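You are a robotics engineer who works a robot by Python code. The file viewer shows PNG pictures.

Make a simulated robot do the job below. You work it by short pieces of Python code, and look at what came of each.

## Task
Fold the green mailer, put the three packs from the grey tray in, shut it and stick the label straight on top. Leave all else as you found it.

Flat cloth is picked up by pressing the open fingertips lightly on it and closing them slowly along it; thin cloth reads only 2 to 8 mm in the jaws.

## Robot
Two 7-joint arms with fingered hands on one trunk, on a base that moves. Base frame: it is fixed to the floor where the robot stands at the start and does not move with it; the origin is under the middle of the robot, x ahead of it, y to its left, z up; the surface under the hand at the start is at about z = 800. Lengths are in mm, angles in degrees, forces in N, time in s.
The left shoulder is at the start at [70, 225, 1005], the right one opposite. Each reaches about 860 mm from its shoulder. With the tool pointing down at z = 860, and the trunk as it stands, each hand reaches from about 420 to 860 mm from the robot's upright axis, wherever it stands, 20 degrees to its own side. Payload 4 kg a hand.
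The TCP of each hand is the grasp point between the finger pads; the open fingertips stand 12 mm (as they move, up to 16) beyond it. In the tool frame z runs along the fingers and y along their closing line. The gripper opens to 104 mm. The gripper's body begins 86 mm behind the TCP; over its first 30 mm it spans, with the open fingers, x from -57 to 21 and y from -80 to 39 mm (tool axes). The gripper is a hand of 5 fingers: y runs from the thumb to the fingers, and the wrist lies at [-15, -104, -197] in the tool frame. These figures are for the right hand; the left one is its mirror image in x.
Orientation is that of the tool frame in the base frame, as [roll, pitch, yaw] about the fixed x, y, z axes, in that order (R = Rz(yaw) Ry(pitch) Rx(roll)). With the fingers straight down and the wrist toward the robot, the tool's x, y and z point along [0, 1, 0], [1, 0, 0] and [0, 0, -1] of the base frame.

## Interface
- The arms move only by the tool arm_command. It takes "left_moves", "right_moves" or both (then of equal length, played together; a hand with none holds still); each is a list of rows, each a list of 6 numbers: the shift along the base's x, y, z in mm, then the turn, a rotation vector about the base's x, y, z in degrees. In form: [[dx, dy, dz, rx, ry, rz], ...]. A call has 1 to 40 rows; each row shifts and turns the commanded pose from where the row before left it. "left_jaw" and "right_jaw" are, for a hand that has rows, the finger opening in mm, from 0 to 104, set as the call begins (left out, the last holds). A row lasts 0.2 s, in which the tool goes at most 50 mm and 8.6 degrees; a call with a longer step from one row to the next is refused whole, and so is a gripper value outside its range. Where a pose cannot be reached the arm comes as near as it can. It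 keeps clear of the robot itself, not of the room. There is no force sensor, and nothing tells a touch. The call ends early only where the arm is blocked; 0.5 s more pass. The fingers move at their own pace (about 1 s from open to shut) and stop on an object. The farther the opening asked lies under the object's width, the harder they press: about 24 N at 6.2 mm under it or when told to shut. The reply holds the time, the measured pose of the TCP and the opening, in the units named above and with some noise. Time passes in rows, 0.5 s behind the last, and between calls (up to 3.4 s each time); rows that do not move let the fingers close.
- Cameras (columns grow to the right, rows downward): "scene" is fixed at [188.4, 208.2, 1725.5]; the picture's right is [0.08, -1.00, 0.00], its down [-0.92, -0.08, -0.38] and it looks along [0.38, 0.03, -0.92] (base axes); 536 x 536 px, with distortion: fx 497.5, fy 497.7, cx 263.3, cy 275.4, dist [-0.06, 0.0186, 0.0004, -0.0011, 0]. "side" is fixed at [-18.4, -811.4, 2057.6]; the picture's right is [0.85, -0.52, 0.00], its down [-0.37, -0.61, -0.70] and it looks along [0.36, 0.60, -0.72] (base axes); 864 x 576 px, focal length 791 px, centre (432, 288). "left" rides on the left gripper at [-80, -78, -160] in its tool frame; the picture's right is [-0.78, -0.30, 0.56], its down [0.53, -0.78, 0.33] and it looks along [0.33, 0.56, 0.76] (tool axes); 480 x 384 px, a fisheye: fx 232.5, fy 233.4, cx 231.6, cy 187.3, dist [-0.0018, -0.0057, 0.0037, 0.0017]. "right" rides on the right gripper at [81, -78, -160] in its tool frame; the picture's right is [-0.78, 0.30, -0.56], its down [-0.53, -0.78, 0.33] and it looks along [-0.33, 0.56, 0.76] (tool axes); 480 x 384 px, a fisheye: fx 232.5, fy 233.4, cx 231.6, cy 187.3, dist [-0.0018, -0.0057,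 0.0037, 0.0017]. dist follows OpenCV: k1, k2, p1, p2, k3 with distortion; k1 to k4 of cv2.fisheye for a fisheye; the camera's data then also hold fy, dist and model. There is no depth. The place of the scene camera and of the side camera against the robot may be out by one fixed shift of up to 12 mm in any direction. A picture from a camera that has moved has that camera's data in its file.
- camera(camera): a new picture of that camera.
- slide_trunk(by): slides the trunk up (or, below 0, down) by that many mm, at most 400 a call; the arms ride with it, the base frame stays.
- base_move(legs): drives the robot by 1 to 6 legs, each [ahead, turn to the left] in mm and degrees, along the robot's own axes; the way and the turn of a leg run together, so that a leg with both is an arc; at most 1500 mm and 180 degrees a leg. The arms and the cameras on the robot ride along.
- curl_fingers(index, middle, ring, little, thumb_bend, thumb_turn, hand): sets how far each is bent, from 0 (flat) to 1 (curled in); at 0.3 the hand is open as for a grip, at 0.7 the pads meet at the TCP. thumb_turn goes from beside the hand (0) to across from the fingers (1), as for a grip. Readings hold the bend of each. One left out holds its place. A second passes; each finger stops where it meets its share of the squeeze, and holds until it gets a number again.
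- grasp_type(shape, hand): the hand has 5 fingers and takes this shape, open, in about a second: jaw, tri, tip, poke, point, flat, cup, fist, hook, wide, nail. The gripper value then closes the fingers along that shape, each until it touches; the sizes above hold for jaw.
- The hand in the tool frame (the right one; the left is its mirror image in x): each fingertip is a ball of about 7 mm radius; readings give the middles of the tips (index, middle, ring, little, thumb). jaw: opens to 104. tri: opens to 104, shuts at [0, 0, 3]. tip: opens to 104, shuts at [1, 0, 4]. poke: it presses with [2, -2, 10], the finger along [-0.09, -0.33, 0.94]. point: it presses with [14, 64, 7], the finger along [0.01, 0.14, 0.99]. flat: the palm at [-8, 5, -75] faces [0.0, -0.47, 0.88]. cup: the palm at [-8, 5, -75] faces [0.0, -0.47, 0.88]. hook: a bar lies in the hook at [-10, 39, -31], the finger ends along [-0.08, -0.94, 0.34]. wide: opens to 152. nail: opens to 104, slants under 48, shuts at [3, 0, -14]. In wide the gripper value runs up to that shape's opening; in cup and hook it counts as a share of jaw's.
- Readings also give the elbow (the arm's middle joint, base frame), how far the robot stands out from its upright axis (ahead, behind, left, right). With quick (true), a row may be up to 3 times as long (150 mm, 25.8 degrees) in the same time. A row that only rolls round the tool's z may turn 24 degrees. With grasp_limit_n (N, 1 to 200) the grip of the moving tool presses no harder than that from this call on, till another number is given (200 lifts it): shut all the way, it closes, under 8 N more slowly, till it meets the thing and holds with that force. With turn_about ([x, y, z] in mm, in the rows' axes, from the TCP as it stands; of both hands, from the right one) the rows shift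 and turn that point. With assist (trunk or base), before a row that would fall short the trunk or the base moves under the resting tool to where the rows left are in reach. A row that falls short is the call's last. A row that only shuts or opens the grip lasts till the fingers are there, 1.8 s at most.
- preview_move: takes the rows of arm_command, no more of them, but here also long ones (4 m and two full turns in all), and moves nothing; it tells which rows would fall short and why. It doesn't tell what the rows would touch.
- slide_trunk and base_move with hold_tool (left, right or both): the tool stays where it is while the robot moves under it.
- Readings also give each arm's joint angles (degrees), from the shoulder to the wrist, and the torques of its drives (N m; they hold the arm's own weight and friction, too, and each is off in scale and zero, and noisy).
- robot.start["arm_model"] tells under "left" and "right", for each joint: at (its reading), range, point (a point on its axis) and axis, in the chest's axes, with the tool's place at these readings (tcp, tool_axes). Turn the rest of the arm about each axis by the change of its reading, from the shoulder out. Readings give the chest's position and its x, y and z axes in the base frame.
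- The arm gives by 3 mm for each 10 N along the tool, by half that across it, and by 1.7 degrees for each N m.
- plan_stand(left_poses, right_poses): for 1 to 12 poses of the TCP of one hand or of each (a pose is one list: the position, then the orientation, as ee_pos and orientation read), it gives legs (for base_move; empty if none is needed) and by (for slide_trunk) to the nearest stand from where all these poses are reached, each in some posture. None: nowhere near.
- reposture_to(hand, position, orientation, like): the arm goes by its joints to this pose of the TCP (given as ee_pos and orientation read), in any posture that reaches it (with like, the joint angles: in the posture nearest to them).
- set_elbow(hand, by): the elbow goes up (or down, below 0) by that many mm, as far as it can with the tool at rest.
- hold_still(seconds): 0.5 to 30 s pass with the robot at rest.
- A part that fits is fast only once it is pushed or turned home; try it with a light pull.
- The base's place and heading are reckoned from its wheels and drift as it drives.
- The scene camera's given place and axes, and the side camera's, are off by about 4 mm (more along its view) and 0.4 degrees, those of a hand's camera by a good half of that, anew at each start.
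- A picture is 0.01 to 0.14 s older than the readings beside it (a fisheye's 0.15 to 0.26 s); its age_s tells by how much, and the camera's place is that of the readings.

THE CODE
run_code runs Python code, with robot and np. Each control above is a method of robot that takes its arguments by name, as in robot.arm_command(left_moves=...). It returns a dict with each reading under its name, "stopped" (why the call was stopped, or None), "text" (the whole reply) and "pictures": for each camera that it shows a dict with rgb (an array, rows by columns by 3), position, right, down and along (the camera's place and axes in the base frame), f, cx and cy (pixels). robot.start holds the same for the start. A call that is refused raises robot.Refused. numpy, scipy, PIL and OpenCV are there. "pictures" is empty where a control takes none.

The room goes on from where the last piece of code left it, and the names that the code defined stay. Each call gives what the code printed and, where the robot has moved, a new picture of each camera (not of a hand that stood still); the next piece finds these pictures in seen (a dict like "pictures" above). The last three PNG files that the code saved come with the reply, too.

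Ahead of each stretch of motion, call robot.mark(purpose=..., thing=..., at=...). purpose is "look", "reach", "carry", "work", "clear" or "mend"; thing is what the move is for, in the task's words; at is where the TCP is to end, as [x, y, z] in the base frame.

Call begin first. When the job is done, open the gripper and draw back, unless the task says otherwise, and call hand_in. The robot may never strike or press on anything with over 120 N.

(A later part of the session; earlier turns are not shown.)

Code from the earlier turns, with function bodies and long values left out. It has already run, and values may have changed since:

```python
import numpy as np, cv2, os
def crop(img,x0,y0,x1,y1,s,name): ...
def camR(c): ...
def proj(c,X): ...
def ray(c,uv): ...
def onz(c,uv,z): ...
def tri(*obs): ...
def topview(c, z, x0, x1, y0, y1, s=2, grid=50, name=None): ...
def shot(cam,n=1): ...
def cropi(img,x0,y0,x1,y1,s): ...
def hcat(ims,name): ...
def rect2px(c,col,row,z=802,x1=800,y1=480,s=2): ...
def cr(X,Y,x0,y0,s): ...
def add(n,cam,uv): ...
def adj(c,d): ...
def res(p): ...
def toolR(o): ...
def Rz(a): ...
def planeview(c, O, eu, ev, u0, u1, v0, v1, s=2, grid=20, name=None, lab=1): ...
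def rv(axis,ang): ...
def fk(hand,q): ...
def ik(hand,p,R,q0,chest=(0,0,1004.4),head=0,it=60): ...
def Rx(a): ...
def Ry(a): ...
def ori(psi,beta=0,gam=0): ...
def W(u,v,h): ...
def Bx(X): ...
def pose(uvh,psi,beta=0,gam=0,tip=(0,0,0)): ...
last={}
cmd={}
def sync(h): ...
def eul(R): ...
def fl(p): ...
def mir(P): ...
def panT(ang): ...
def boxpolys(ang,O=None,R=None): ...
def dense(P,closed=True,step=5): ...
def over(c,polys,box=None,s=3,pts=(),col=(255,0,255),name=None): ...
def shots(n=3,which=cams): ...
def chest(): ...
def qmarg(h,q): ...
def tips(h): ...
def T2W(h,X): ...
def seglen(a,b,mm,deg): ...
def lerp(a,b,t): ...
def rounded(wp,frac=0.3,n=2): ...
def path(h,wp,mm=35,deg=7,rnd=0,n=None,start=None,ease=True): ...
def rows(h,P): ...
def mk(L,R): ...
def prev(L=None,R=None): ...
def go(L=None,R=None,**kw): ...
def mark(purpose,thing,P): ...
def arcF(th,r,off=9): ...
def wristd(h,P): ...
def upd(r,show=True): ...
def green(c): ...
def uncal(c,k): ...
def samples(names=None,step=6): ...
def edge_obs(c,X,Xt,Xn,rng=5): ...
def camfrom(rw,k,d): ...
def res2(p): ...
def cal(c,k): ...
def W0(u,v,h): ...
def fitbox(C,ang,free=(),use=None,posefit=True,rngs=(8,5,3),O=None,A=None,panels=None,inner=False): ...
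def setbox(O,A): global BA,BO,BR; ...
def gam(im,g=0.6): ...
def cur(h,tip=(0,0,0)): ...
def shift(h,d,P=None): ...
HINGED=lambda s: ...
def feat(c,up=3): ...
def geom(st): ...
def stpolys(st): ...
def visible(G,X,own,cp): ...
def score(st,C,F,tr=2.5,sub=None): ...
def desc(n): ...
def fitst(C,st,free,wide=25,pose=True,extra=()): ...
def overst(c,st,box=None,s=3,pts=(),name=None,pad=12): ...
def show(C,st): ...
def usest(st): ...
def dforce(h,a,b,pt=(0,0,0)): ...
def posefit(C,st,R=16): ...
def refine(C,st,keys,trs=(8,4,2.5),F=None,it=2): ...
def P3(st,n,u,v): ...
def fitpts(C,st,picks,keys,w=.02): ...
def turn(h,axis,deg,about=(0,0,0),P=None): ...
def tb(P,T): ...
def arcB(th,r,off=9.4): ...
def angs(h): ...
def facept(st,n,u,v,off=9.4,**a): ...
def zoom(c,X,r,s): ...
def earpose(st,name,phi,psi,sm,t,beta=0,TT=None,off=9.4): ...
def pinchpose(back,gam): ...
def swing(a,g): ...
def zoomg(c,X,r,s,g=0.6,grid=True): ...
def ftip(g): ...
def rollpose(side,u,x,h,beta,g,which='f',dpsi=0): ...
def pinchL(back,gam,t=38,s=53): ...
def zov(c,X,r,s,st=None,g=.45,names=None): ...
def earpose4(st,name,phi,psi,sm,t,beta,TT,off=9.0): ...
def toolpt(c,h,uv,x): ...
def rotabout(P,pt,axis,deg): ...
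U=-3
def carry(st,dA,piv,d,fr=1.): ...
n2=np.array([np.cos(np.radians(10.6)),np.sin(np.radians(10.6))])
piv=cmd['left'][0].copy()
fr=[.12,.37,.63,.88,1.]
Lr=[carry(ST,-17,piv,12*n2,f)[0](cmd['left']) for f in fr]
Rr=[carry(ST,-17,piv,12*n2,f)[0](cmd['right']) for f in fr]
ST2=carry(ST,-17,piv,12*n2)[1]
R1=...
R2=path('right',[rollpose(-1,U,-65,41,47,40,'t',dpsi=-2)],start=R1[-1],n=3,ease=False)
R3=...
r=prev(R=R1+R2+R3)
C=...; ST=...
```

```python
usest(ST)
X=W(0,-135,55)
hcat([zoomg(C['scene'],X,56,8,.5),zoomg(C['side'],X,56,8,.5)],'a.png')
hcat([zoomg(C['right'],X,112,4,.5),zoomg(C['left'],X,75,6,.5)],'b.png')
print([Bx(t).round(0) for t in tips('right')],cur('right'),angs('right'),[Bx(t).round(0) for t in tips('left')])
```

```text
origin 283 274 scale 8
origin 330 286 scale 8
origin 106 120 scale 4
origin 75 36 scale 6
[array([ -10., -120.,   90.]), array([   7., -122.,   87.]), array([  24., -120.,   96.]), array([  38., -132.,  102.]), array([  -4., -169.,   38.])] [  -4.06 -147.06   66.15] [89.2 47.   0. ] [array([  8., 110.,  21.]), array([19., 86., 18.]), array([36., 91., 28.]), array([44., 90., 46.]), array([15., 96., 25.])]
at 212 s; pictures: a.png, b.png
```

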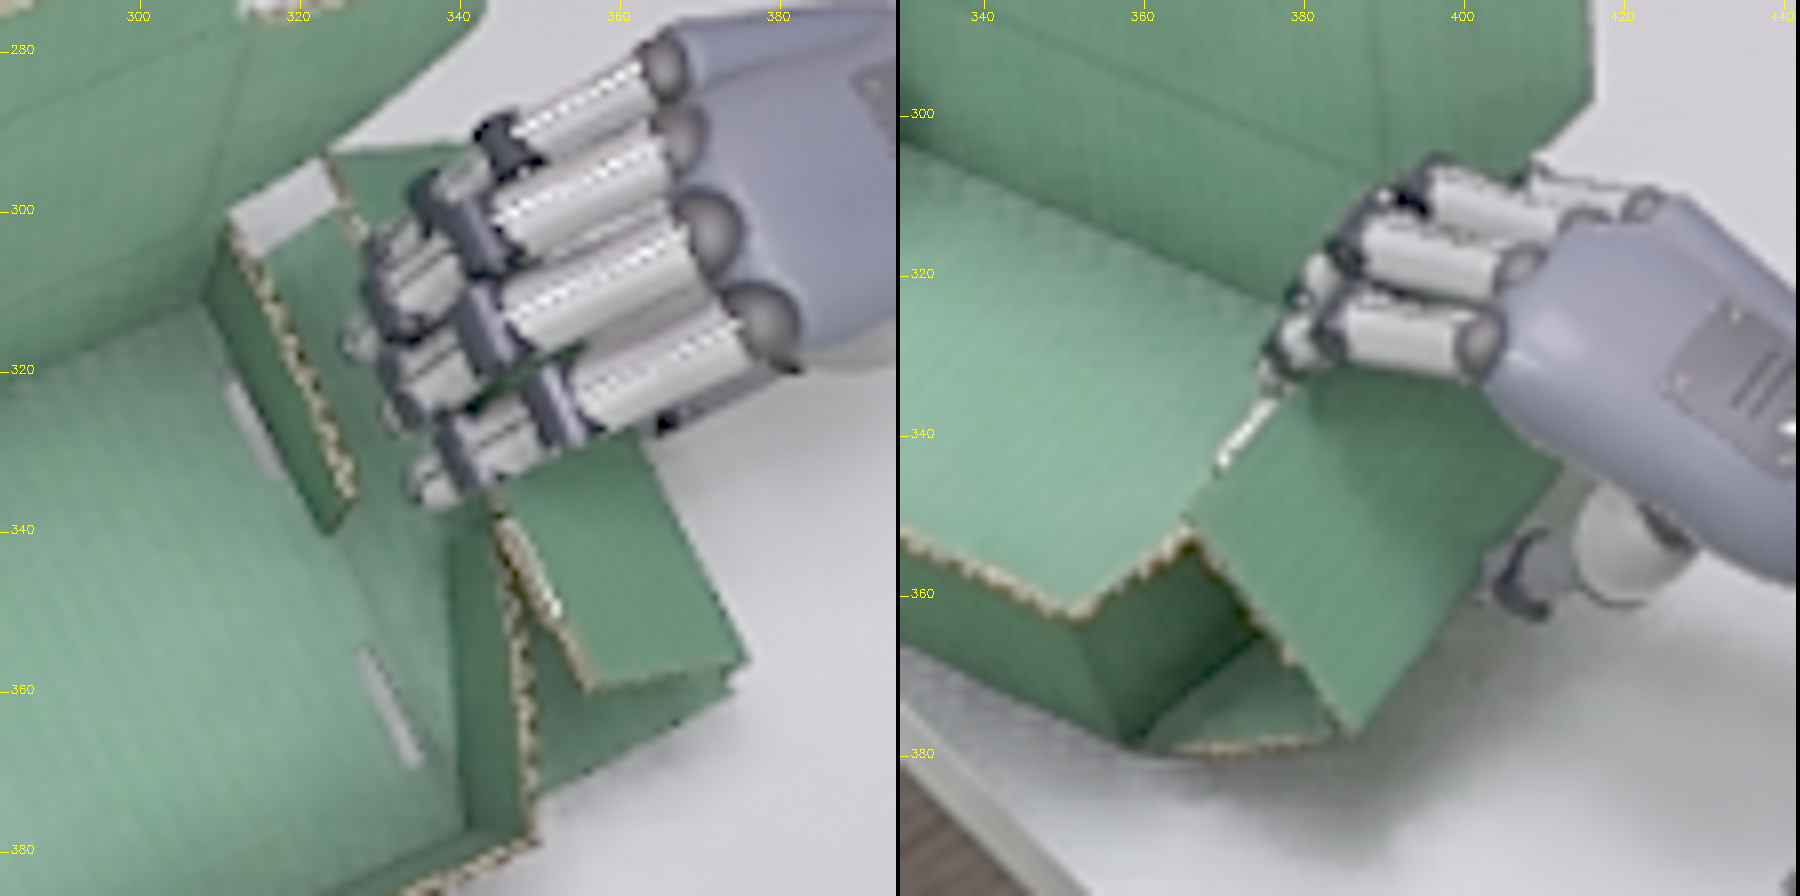

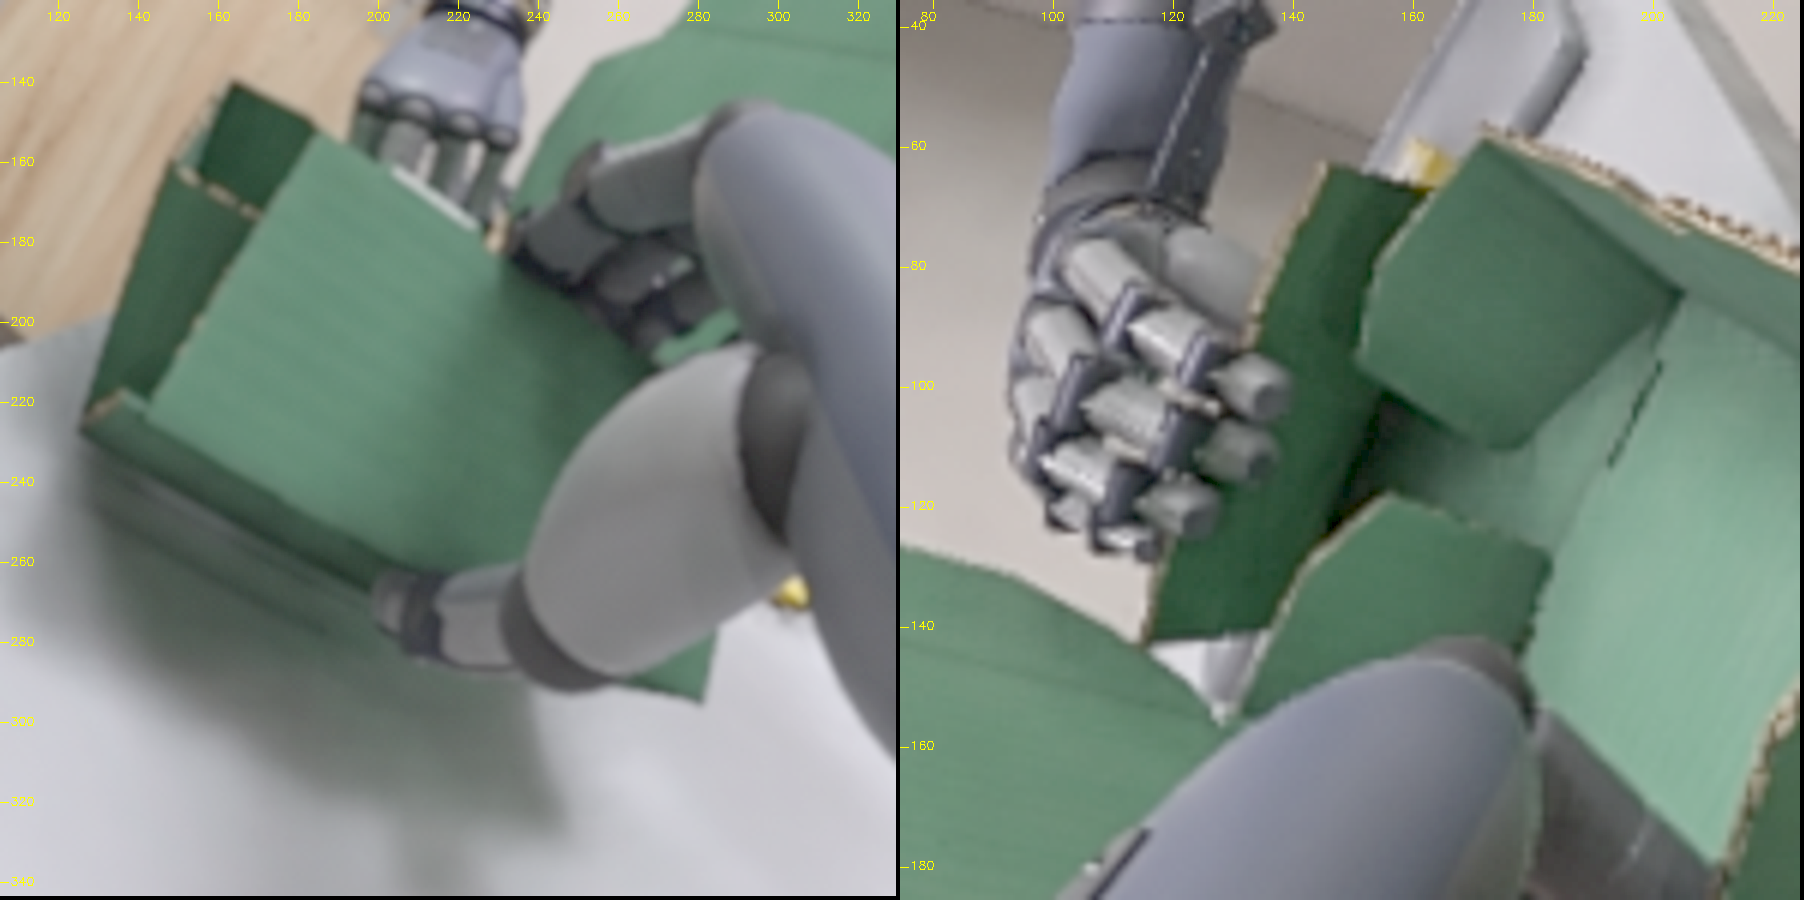

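```python
picks=[('scene','inR',-65,-258,(356.5,359.5)),('scene','inR',65,-258,(323.3,292.9)),('scene','inR',-68,-190,(376,355.8)),('scene','outR',-72,-183,(374.8,359.8)),
('side','inR',-65,-258,(365.1,350.5)),('side','inR',-68,-190,(386.4,377.4)),('side','base',-72,-112,(358.9,379)),('side','front',-141,-109,(351.8,362)),
('right','inR',-65,-258,(185,153.8)),('right','inR',-68,-190,(141.8,223.3)),('right','inR',68,-190,(281.3,295)),('right','base',-72,-112,(126,227)),
('left','inR',-65,-258,(145.3,63)),('left','inR',65,-258,(115,142.2))]
s=fitpts(C,{**ST,'outR':35,'topR':45,'inR':45},picks,['x','y','outR','topR','inR','front'])
for k,n,u,v,uv in picks: print(k,n,u,v,(np.ravel(proj(C[k],P3(s,n,u,v)))[:2]-uv).round(1))
usest(s)
print([(Bx(P3(s,*q))+[0,111.5,0]).round(0) for q in [('outR',0,-183),('inR',0,-190),('inR',0,-258)]])
print([(Bx(t)+[0,111.5,0]).round(0) for t in tips('right')])
```

```text
rms 0.84 {'x': 378.9, 'y': 207.5, 'z': 802.4, 'A': 28.9, 'front': 78.4, 'efL': 97.0, 'efR': 90.0, 'pitch': 0.0, 'roll': 0.0, 'back': 91.0, 'lid': 1.5, 'tuck': 0.0, 'outL': 0.0, 'outR': 33.8, 'dustL': 0.0, 'dustR': -2.5, 'ebR': 90.0, 'ebL': 112.0, 'topR': 14.9, 'inR': 84.9}
scene inR -65 -258 [ 0.  -0.7]
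scene inR 65 -258 [-0.8 -0. ]
scene inR -68 -190 [-0.4  0. ]
scene outR -72 -183 [-0.5 -0.5]
side inR -65 -258 [ 0.1 -0.2]
side inR -68 -190 [-0.2 -0.1]
side base -72 -112 [0.3 1.3]
side front -141 -109 [0.2 0.2]
right inR -65 -258 [-0.9 -0.3]
right inR -68 -190 [-0.6  1.3]
right inR 68 -190 [-0.6 -0.9]
right base -72 -112 [-2.2  1.1]
left inR -65 -258 [-0.6  0.5]
left inR 65 -258 [-1.7  2.3]
[array([  0., -60.,  40.]), array([ -0., -64.,  45.]), array([  0., -17.,  95.])]
[array([-11.,  -7.,  90.]), array([  6., -10.,  87.]), array([23., -7., 96.]), array([ 37., -19., 102.]), array([ -5., -57.,  38.])]
at 212 s; pictures: none, as the robot has not moved
```

```python
ST={**s,'topR':45.,'inR':45.,'outR':45.};usest(ST)
def tcp(side,u,x,h,beta,dpsi=0,gam=0): return pose((u,side*(111.5-x),h),-side*90+dpsi,beta,gam)
G=35
R1=[cmd['right']]+path('right',[tcp(-1,U,-36,96,46,-2),tcp(-1,U,-86,88,45,-2)],n=5,ease=False,rnd=0.3)
R2=path('right',[rollpose(-1,U,-96,47,45,G,'t',dpsi=-2)],start=R1[-1],n=5,ease=False)
R3=path('right',[rollpose(-1,U,-50,45,45,G,'t',dpsi=-2),rollpose(-1,U,-25,48,40,G,'t',dpsi=-2),rollpose(-1,U,-6,52,29,G,'t',dpsi=-2),rollpose(-1,U,-6,46,13,G,'t',dpsi=-2)],start=R2[-1],mm=16,deg=6.5,ease=False)
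print(wristd('right',R1+R2+R3))
r=prev(R=R1+R2+R3)
if 'short' not in r['text']:
    mark('mend','right side wall of the green mailer',R3)
    go(R=R1,right_jaw=100); go(R=R2,right_jaw=G)
    if last['right_finger_gap']>G+3: go(R=[cmd['right']],right_jaw=G)
    print(last['right_fingertips'],[Bx(t).round(0) for t in tips('right')])
    C=shots(3); s=posefit(C,ST); ST=fitst(C,s,['back','front','outR',('topR','inR')],wide=10)
    show(C,ST)
```

```text
[579. 571. 567. 570. 574. 580. 581. 582. 584. 585. 587. 582. 577. 573. 563. 553. 540. 531. 525. 520.]
PREVIEW: every row is in reach
right fingertips at the last pose, as now bent (base frame): [[401.0, 151.0, 866.0], [418.0, 156.0, 866.0], [430.0, 170.0, 871.0], [445.0, 171.0, 881.0], [438.0, 92.0, 851.0]]
t 214.9 stopped None
  left box [ 11.2 106.1  21.6] err(box) [-0.3  2.2  1.7] [-0.4 -0.3 -0.1] gap 0.0 q [ 29.  52. -40. 107.  82. -62. -66.]
  right box [  -3.6 -197.    90.1] err(box) [-0.6  0.5  2.1] [ 0.2  0.1 -0. ] gap 102.2 q [ 52.  33. -58.  58. 142. -82. -98.]
t 216.5 stopped None
  left box [  9.7 104.2  21.9] err(box) [-1.9  0.3  2. ] [-0.5 -0.3 -0. ] gap 0.0 q [ 28.  52. -40. 106.  82. -62. -66.]
  right box [  -3.6 -193.8   70.8] err(box) [-1.1  1.1  1. ] [0.2 0.2 0.1] gap 32.5 q [  51.   31.  -57.   55.  141.  -83. -100.]
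[[5.9, 18.5, 1.9], [-11.3, 19.1, 1.9], [-27.0, 24.9, 1.7], [-42.6, 26.7, -11.5], [1.4, -11.5, -1.1]] [array([  -9., -179.,   83.]), array([   8., -179.,   83.]), array([  24., -176.,   87.]), array([  39., -185.,   98.]), array([  -5., -203.,   63.])]
{'x': 392.1, 'y': 207.8, 'z': 802.4, 'A': 35.5, 'front': 76.9, 'efL': 97.0, 'efR': 90.0, 'pitch': 0.0, 'roll': 0.0, 'back': 91.5, 'lid': 1.5, 'tuck': 0.0, 'outL': 0.0, 'outR': 35.5, 'dustL': 0.0, 'dustR': -2.5, 'ebR': 90.0, 'ebL': 112.0, 'topR': 42.5, 'inR': 42.5} start-frame [-39.8  55.2  -0. ]
at 217 s; pictures: scene, right, side, a.png, b.png
```

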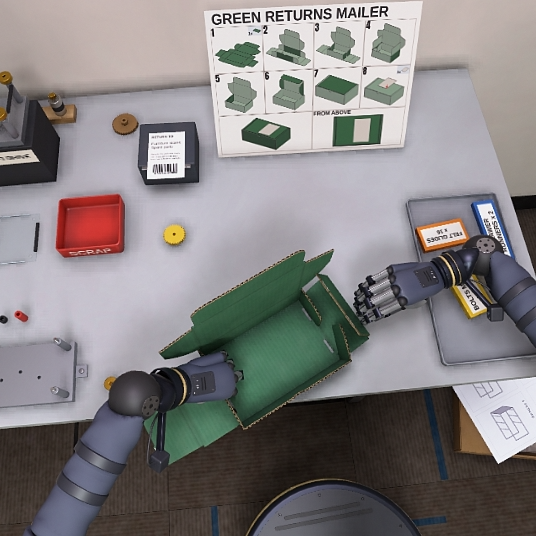

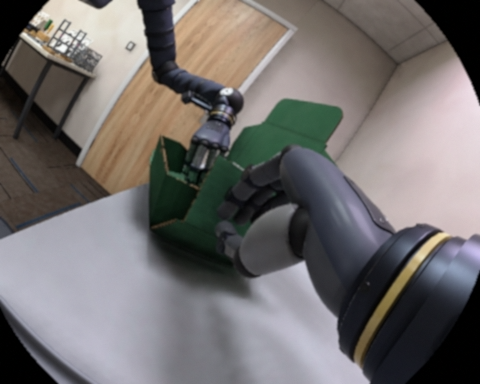

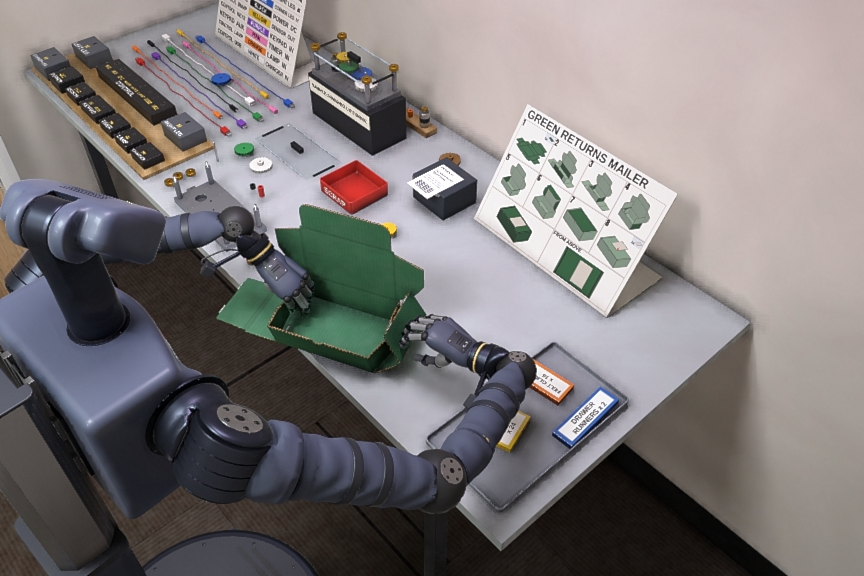

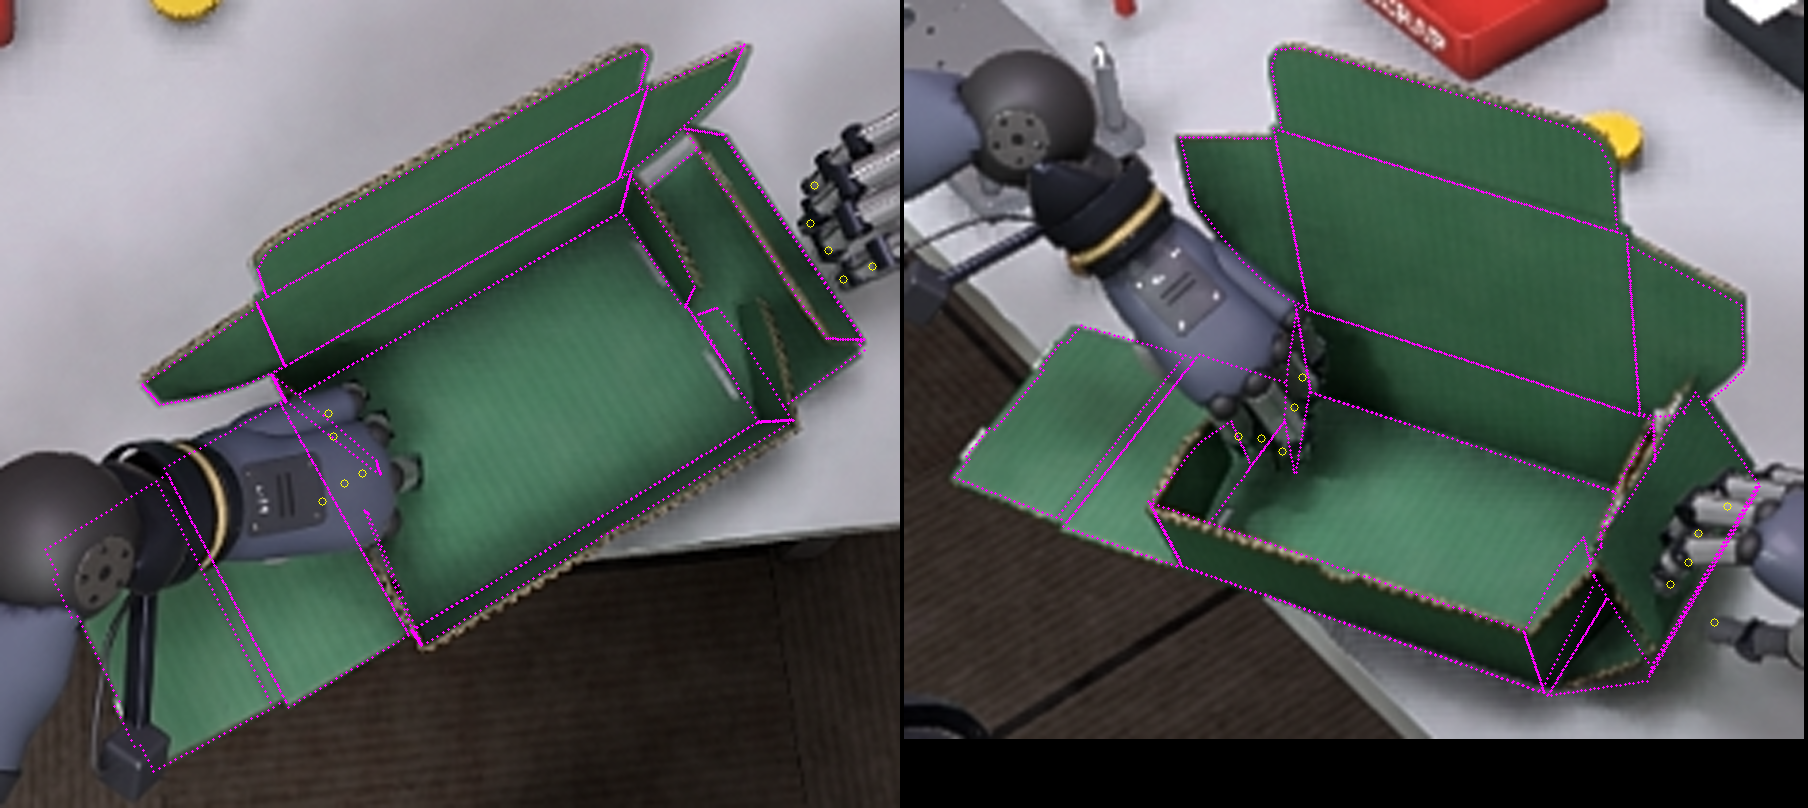

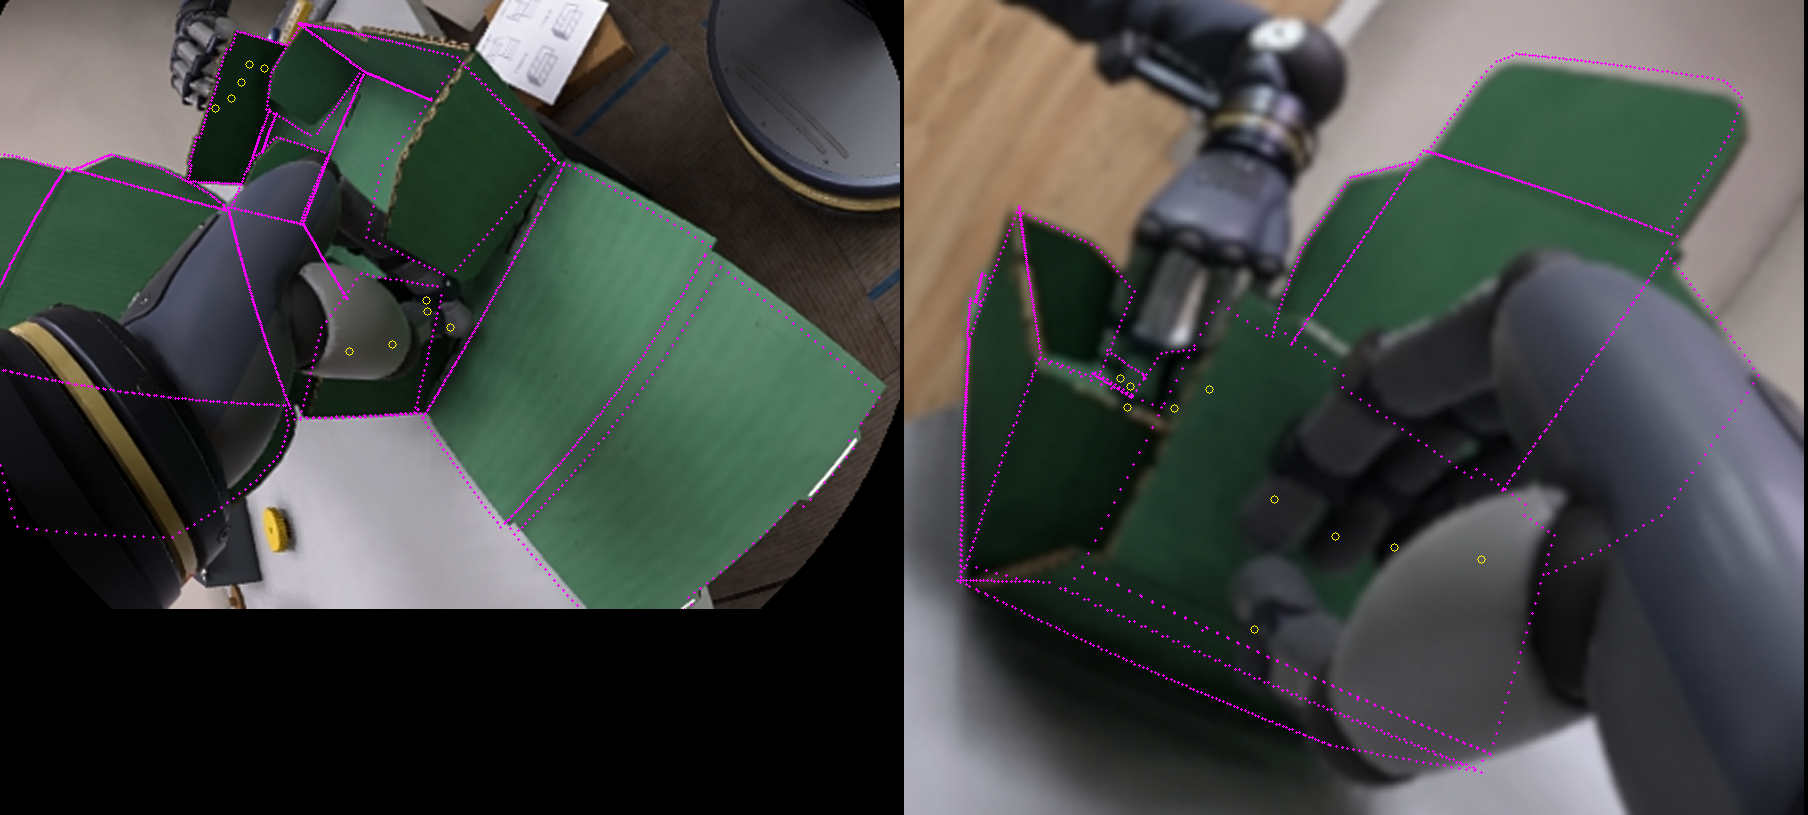

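```python
import inspect
usest(ST)
print(ST)
print(last.keys())
print(last['text'])
```

```text
{'x': np.float64(392.11798998430686), 'y': np.float64(207.80135735721947), 'z': 802.4, 'A': np.float64(35.50390531758701), 'front': np.float64(76.92578448269292), 'efL': np.float64(97.0), 'efR': 90, 'pitch': 0, 'roll': 0, 'back': np.float64(91.5), 'lid': np.float64(1.5), 'tuck': 0, 'outL': 0, 'outR': np.float64(35.5), 'dustL': 0, 'dustR': np.float64(-2.5), 'ebR': 90, 'ebL': 112, 'topR': np.float64(42.5), 'inR': np.float64(42.5)}
dict_keys(['stopped', 'text', 'time_s', 'left_ee_pos', 'left_orientation', 'left_finger_gap', 'left_shape', 'left_bend', 'left_fingertips', 'left_joint angles', 'left_joint torques', 'left_elbow', 'right_ee_pos', 'right_orientation', 'right_finger_gap', 'right_shape', 'right_bend', 'right_fingertips', 'right_joint angles', 'right_joint torques', 'right_elbow', 'trunk travel left (down, up)', 'robot x, y, heading', 'stands out', 'chest position', 'chest axes', "left joints allow a turn about the tool's z of", "right joints allow a turn about the tool's z of", 'taken'])
time_s: 216.5
left_ee_pos: [337.0, 303.4, 824.3]
left_orientation: [179.7, -16.9, 12.9]
left_finger_gap: 0.0
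left_shape: wide
left_bend: [0.74, 0.61, 0.7, 0.72, 0.74, 1.0]
left_fingertips: [[-5.0, -6.1, -1.4], [6.0, 15.9, 7.1], [28.1, 3.4, 2.1], [41.4, 3.5, -13.1], [2.8, 6.2, -1.5]]
left_joint angles: [28.5, 51.9, -40.1, 106.5, 81.5, -61.5, -66.1]
left_joint torques: [9.43, 5.87, 7.38, 3.57, 0.55, -0.15, 0.09]
left_elbow: [-22.2, 498.5, 1001.2]
right_ee_pos: [469.4, 36.1, 873.2]
right_orientation: [134.8, -0.2, -153.0]
right_finger_gap: 32.5
right_shape: wide
right_bend: [0.63, 0.62, 0.56, 0.56, 0.61, 1.0]
right_fingertips: [[5.9, 18.5, 1.9], [-11.3, 19.1, 1.9], [-27.0, 24.9, 1.7], [-42.6, 26.7, -11.5], [1.4, -11.5, -1.1]]
right_joint angles: [51.0, 30.8, -57.4, 54.9, 141.0, -83.0, -100.1]
right_joint torques: [17.04, 4.05, 6.16, 3.41, 0.96, 0.04, -0.09]
right_elbow: [317.6, -296.4, 1008.9]
right joints allow a turn about the tool's z of: [80.0, -80.0]
trunk travel left (down, up): [-679.0, 261.0]
robot x, y, heading: [-74.8, -10.7, 15.2]
stands out: [646.0, 270.0, 558.0, 455.0]
chest position: [-74.6, -10.2, 1184.6]
chest axes: [[0.9653, 0.2612, 0.0], [-0.2612, 0.9653, 0.0], [0.0, 0.0, 1.0]]
at 217 s; pictures: none, as the robot has not moved
```

```python
C=shots(3)
show(C,ST)
print(tb(cmd['right'],last['right_fingertips']))
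print(tb(cmd['left'],last['left_fingertips']))
print(Bx(cmd['right'][0]),Bx(cmd['left'][0]))
hcat([zoomg(C['side'],W(0,-60,40),110,4),zoomg(C['scene'],W(0,-30,40),110,4)],'c.png')
```

```text
[[ -40. -171.   82.]
 [ -22. -173.   82.]
 [  -6. -171.   86.]
 [   8. -182.   97.]
 [ -39. -195.   62.]]
[[ 10. 117.  20.]
 [ 13.  92.  15.]
 [ 37.  96.  26.]
 [ 44.  92.  44.]
 [ 12. 103.  22.]]
[ -35.86 -185.9    69.76] [ 12.45 109.28  19.84]
origin 253 218 scale 4
origin 176 236 scale 4
at 217 s; pictures: a.png, b.png, c.png
```

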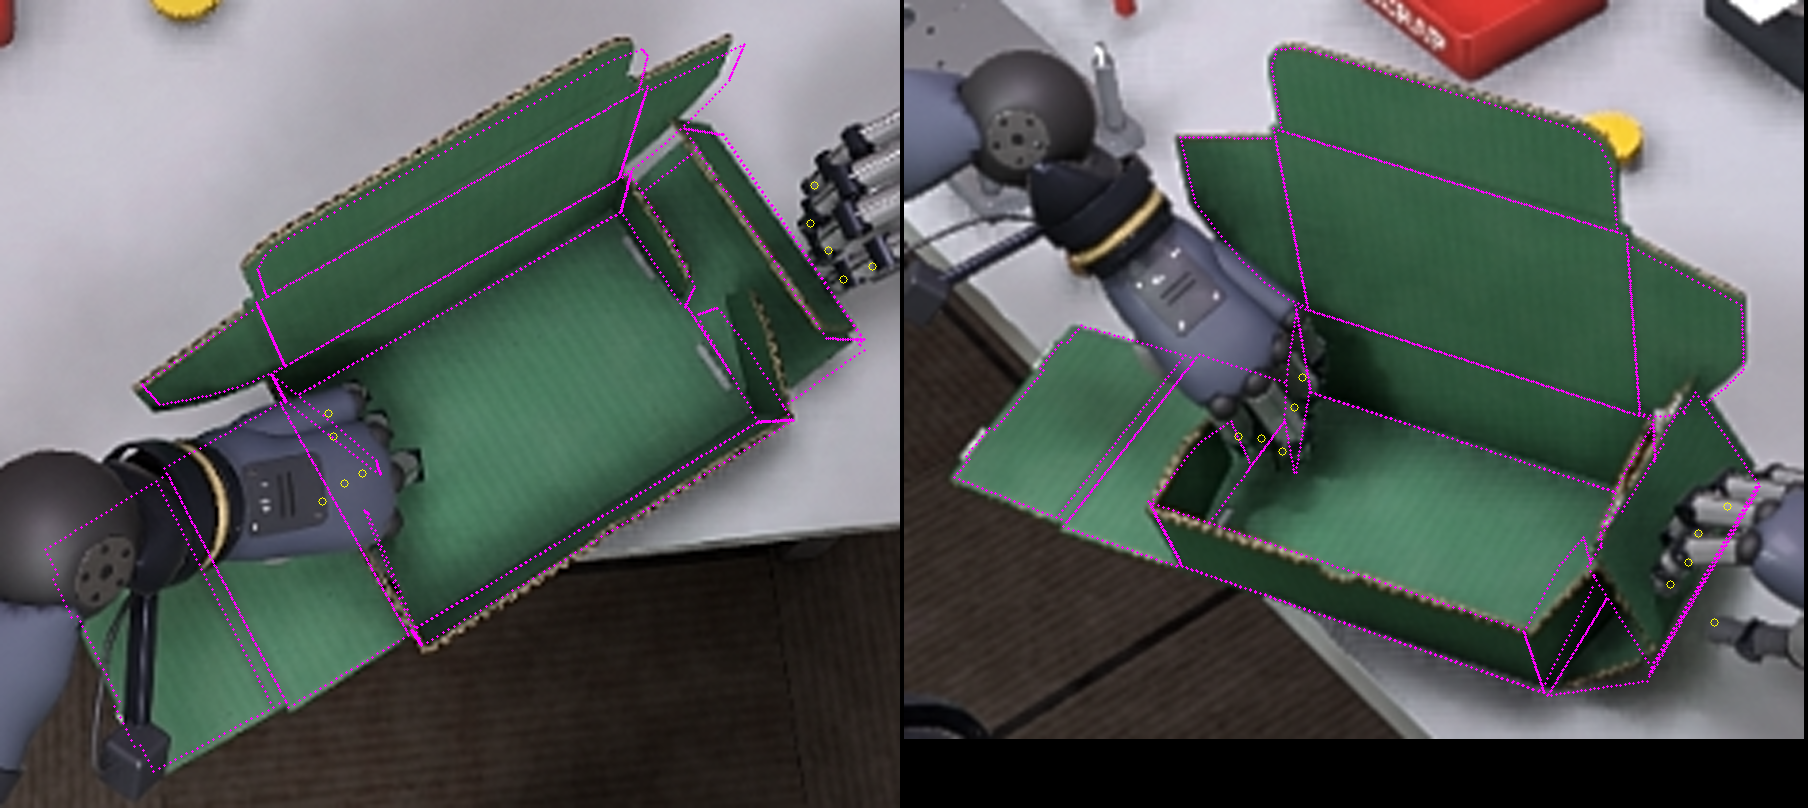

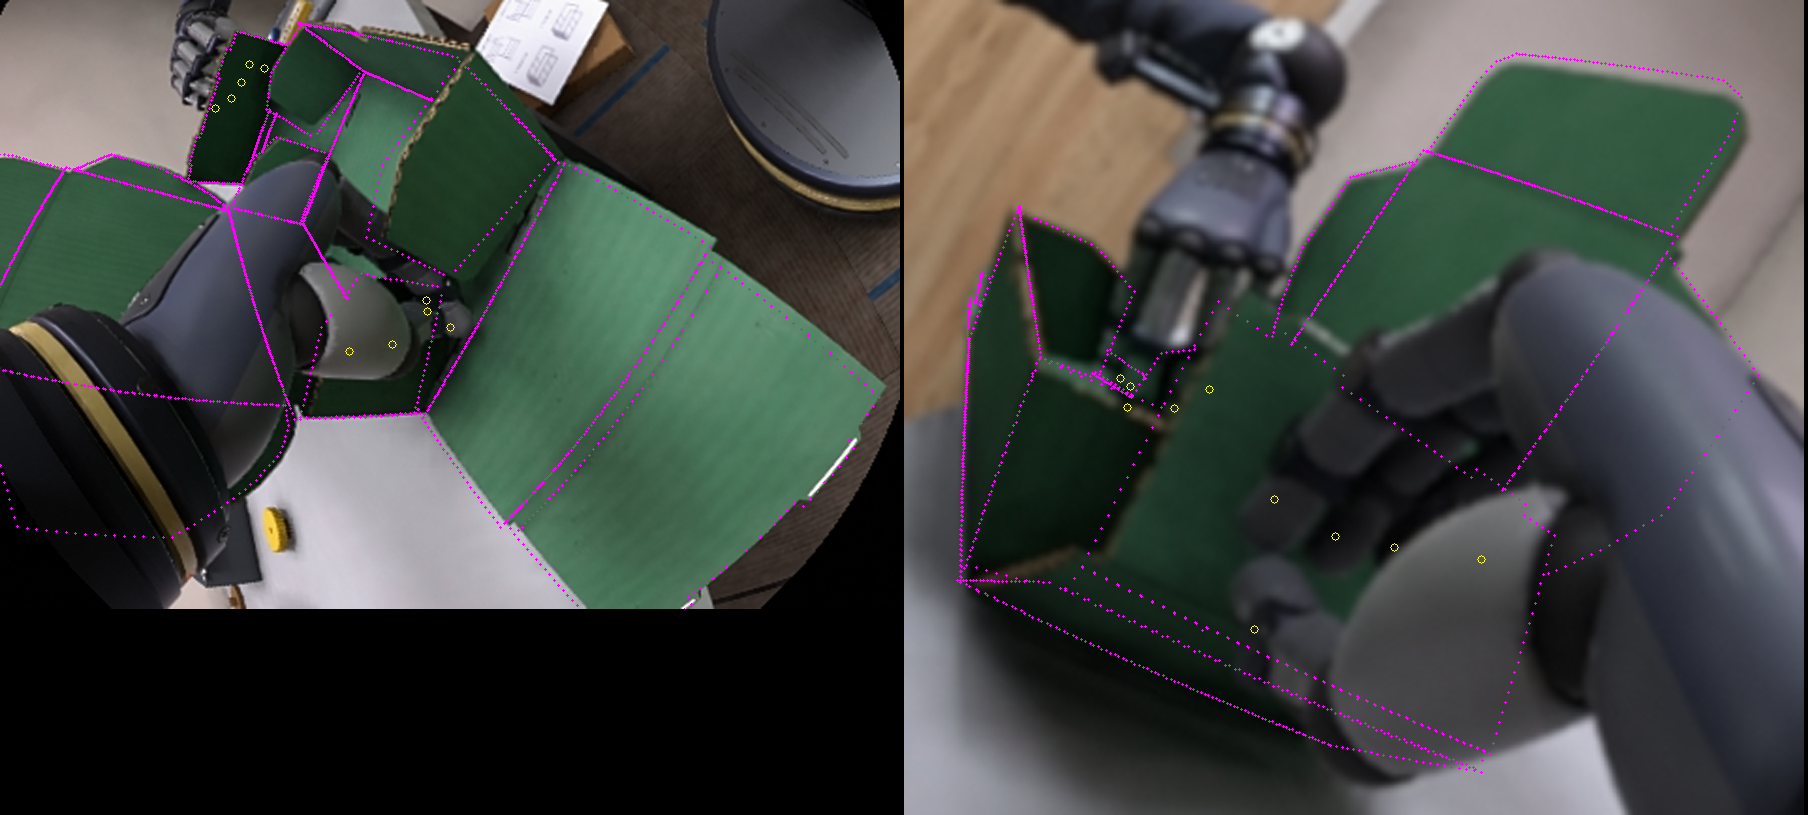

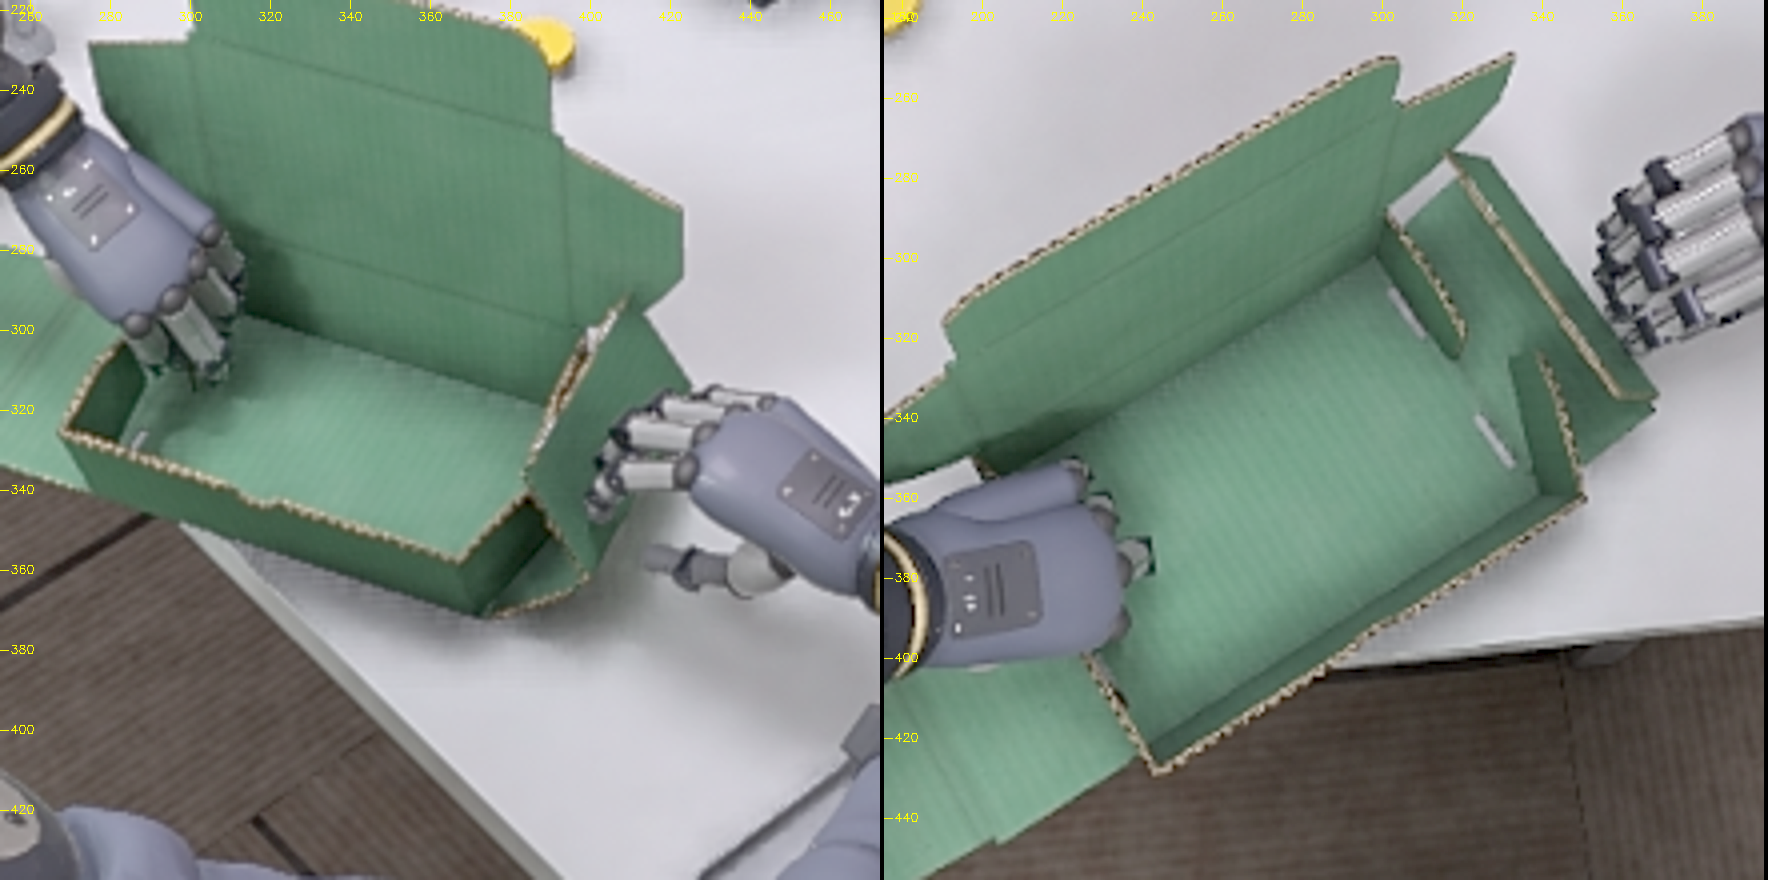

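```python
G=40;U=-4
R1=path('right',[rollpose(-1,U,-96,32,52,G,'t',dpsi=-2)],mm=22,deg=5)
L1=path('left',[shift('left',(0,0,-5))],n=len(R1))
r=prev(L1,R1)
if 'short' not in r['text']:
    mark('mend','right side wall of the green mailer',R1)
    go(L=L1,R=R1,right_jaw=G)
    print(last['right_finger_gap'],last['right_fingertips'],last['right_bend'])
    print(np.round([Bx(t) for t in tips('right')]))
    print(np.round([Bx(t) for t in tips('left')]), Bx(np.array(last['left_ee_pos'])),Bx(cmd['left'][0]))
    C=shots(2);show(C,ST)
```

```text
PREVIEW: right hand would fall short: row 2 (row 2: the arm is stretched; short by 7.0 mm and 2.0 degrees; the last pose is in reach with the trunk moved by -50.0 mm; with assist the robot looks for a place from which the rows are in reach)
left fingertips at the last pose, as now bent (base frame): [[331.0, 308.0, 816.0], [351.0, 292.0, 814.0], [364.0, 308.0, 824.0], [373.0, 309.0, 841.0], [341.0, 299.0, 820.0]]
right fingertips at the last pose, as now bent (base frame): [[488.0, 58.0, 878.0], [502.0, 67.0, 878.0], [516.0, 74.0, 880.0], [534.0, 76.0, 890.0], [509.0, 36.0, 843.0]]
at 217 s; pictures: scene, side
```

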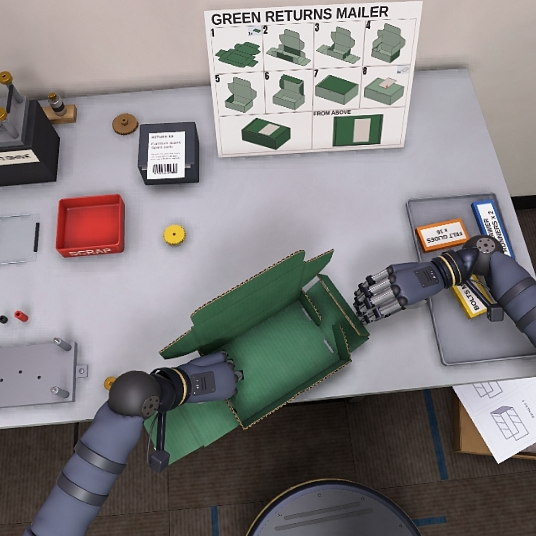

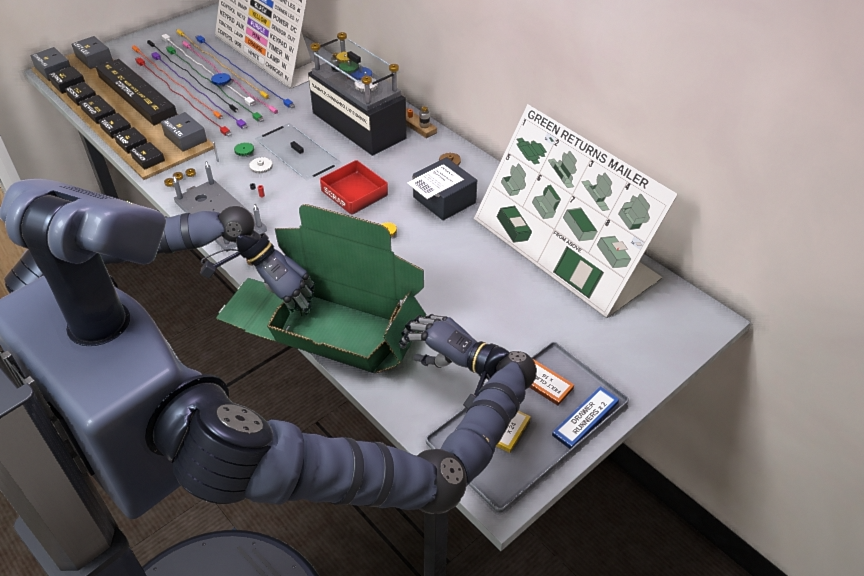

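```python
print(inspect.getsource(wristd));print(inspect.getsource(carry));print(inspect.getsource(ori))
print('now',wristd('right',cmd['right']),wristd('left',cmd['left']))
for dp in (-2,-6,-10,-14):
    print(dp,[round(float(wristd('right',rollpose(-1,U,x,h,b,G,'t',dpsi=dp)))) for x,h,b in [(-96,32,52),(-96,33,45),(-55,35,48),(-35,43,45),(-22,48,40),(-6,52,29),(-6,46,13),(-6,24,0),(-6,20,-15)]])
```

```text
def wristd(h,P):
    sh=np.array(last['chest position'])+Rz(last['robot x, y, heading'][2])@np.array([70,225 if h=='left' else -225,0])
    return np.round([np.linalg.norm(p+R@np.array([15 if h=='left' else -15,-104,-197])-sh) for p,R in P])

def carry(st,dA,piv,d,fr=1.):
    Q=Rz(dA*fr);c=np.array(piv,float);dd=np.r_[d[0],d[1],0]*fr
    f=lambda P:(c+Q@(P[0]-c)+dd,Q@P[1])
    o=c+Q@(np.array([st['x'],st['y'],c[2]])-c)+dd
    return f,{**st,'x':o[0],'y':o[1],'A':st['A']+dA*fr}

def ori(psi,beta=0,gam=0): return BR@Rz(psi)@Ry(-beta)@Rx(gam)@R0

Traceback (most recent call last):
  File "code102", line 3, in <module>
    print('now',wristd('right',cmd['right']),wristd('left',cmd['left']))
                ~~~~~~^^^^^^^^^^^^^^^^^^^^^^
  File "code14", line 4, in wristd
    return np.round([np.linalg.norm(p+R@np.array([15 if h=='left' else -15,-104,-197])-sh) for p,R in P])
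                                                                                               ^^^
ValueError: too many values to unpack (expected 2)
at 217 s; pictures: none, as the robot has not moved
```

```python
print('now',wristd('right',[cmd['right']]),wristd('left',[cmd['left']]))
for dp in (-2,-6,-10,-14):
    print(dp,wristd('right',[rollpose(-1,U,x,h,b,G,'t',dpsi=dp) for x,h,b in [(-96,32,52),(-96,33,45),(-55,35,48),(-35,43,45),(-22,48,40),(-6,52,29),(-6,46,13),(-6,24,0),(-6,20,-15)]]))
```

```text
now [587.] [417.]
-2 [655. 641. 630. 614. 599. 575. 556. 552. 549.]
-6 [644. 630. 618. 602. 587. 564. 548. 547. 547.]
-10 [632. 618. 606. 590. 575. 554. 540. 542. 546.]
-14 [620. 606. 594. 578. 564. 543. 532. 536. 544.]
at 217 s; pictures: none, as the robot has not moved
```

```python
R1=path('right',[rollpose(-1,U,-95,33,46,G,'t',dpsi=-9)],mm=22,deg=5)
L1=path('left',[shift('left',(0,0,-5))],n=len(R1))
r=prev(L1,R1)
if 'short' not in r['text']:
    mark('mend','right side wall of the green mailer',R1)
    go(L=L1,R=R1,right_jaw=G)
    print(last['right_finger_gap'],last['right_fingertips'],last['right_bend'])
    print(np.round([Bx(t) for t in tips('right')]))
    print(np.round([Bx(t) for t in tips('left')]), Bx(np.array(last['left_ee_pos'])),Bx(cmd['left'][0]))
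    C=shots(2);show(C,ST)
```

```text
PREVIEW: every row is in reach
left fingertips at the last pose, as now bent (base frame): [[331.0, 308.0, 816.0], [351.0, 292.0, 814.0], [364.0, 308.0, 824.0], [373.0, 309.0, 841.0], [341.0, 299.0, 820.0]]
right fingertips at the last pose, as now bent (base frame): [[488.0, 65.0, 876.0], [503.0, 72.0, 876.0], [518.0, 78.0, 878.0], [536.0, 78.0, 889.0], [508.0, 37.0, 844.0]]
t 217.9 stopped None
  left box [ 11.1 109.3  18.9] err(box) [-1.4 -0.   4. ] [-0.6 -0.3 -0. ] gap 0.0 q [ 28.  52. -40. 106.  81. -61. -66.]
  right box [  -4.  -193.1   60.3] err(box) [-2.2 -0.2  2.4] [-0.2 -0.1 -0.1] gap 39.2 q [  56.   22.  -57.   36.  140.  -90. -105.]
39.2 [[5.4, 27.2, 3.8], [-10.6, 27.1, 4.3], [-27.1, 27.1, 1.0], [-42.5, 28.9, -11.7], [-0.6, -27.4, 3.0]] [0.54, 0.54, 0.55, 0.55, 0.55, 1.0]
[[  -6. -171.   77.]
 [  10. -173.   77.]
 [  26. -178.   79.]
 [  40. -188.   89.]
 [  -6. -210.   39.]]
[[  7. 115.  18.]
 [ 15.  91.  15.]
 [ 34.  96.  26.]
 [ 43.  92.  44.]
 [ 11. 103.  21.]] [ 11.1  109.27  18.88] [ 12.45 109.28  14.84]
at 218 s; pictures: scene, right, side, a.png, b.png
```

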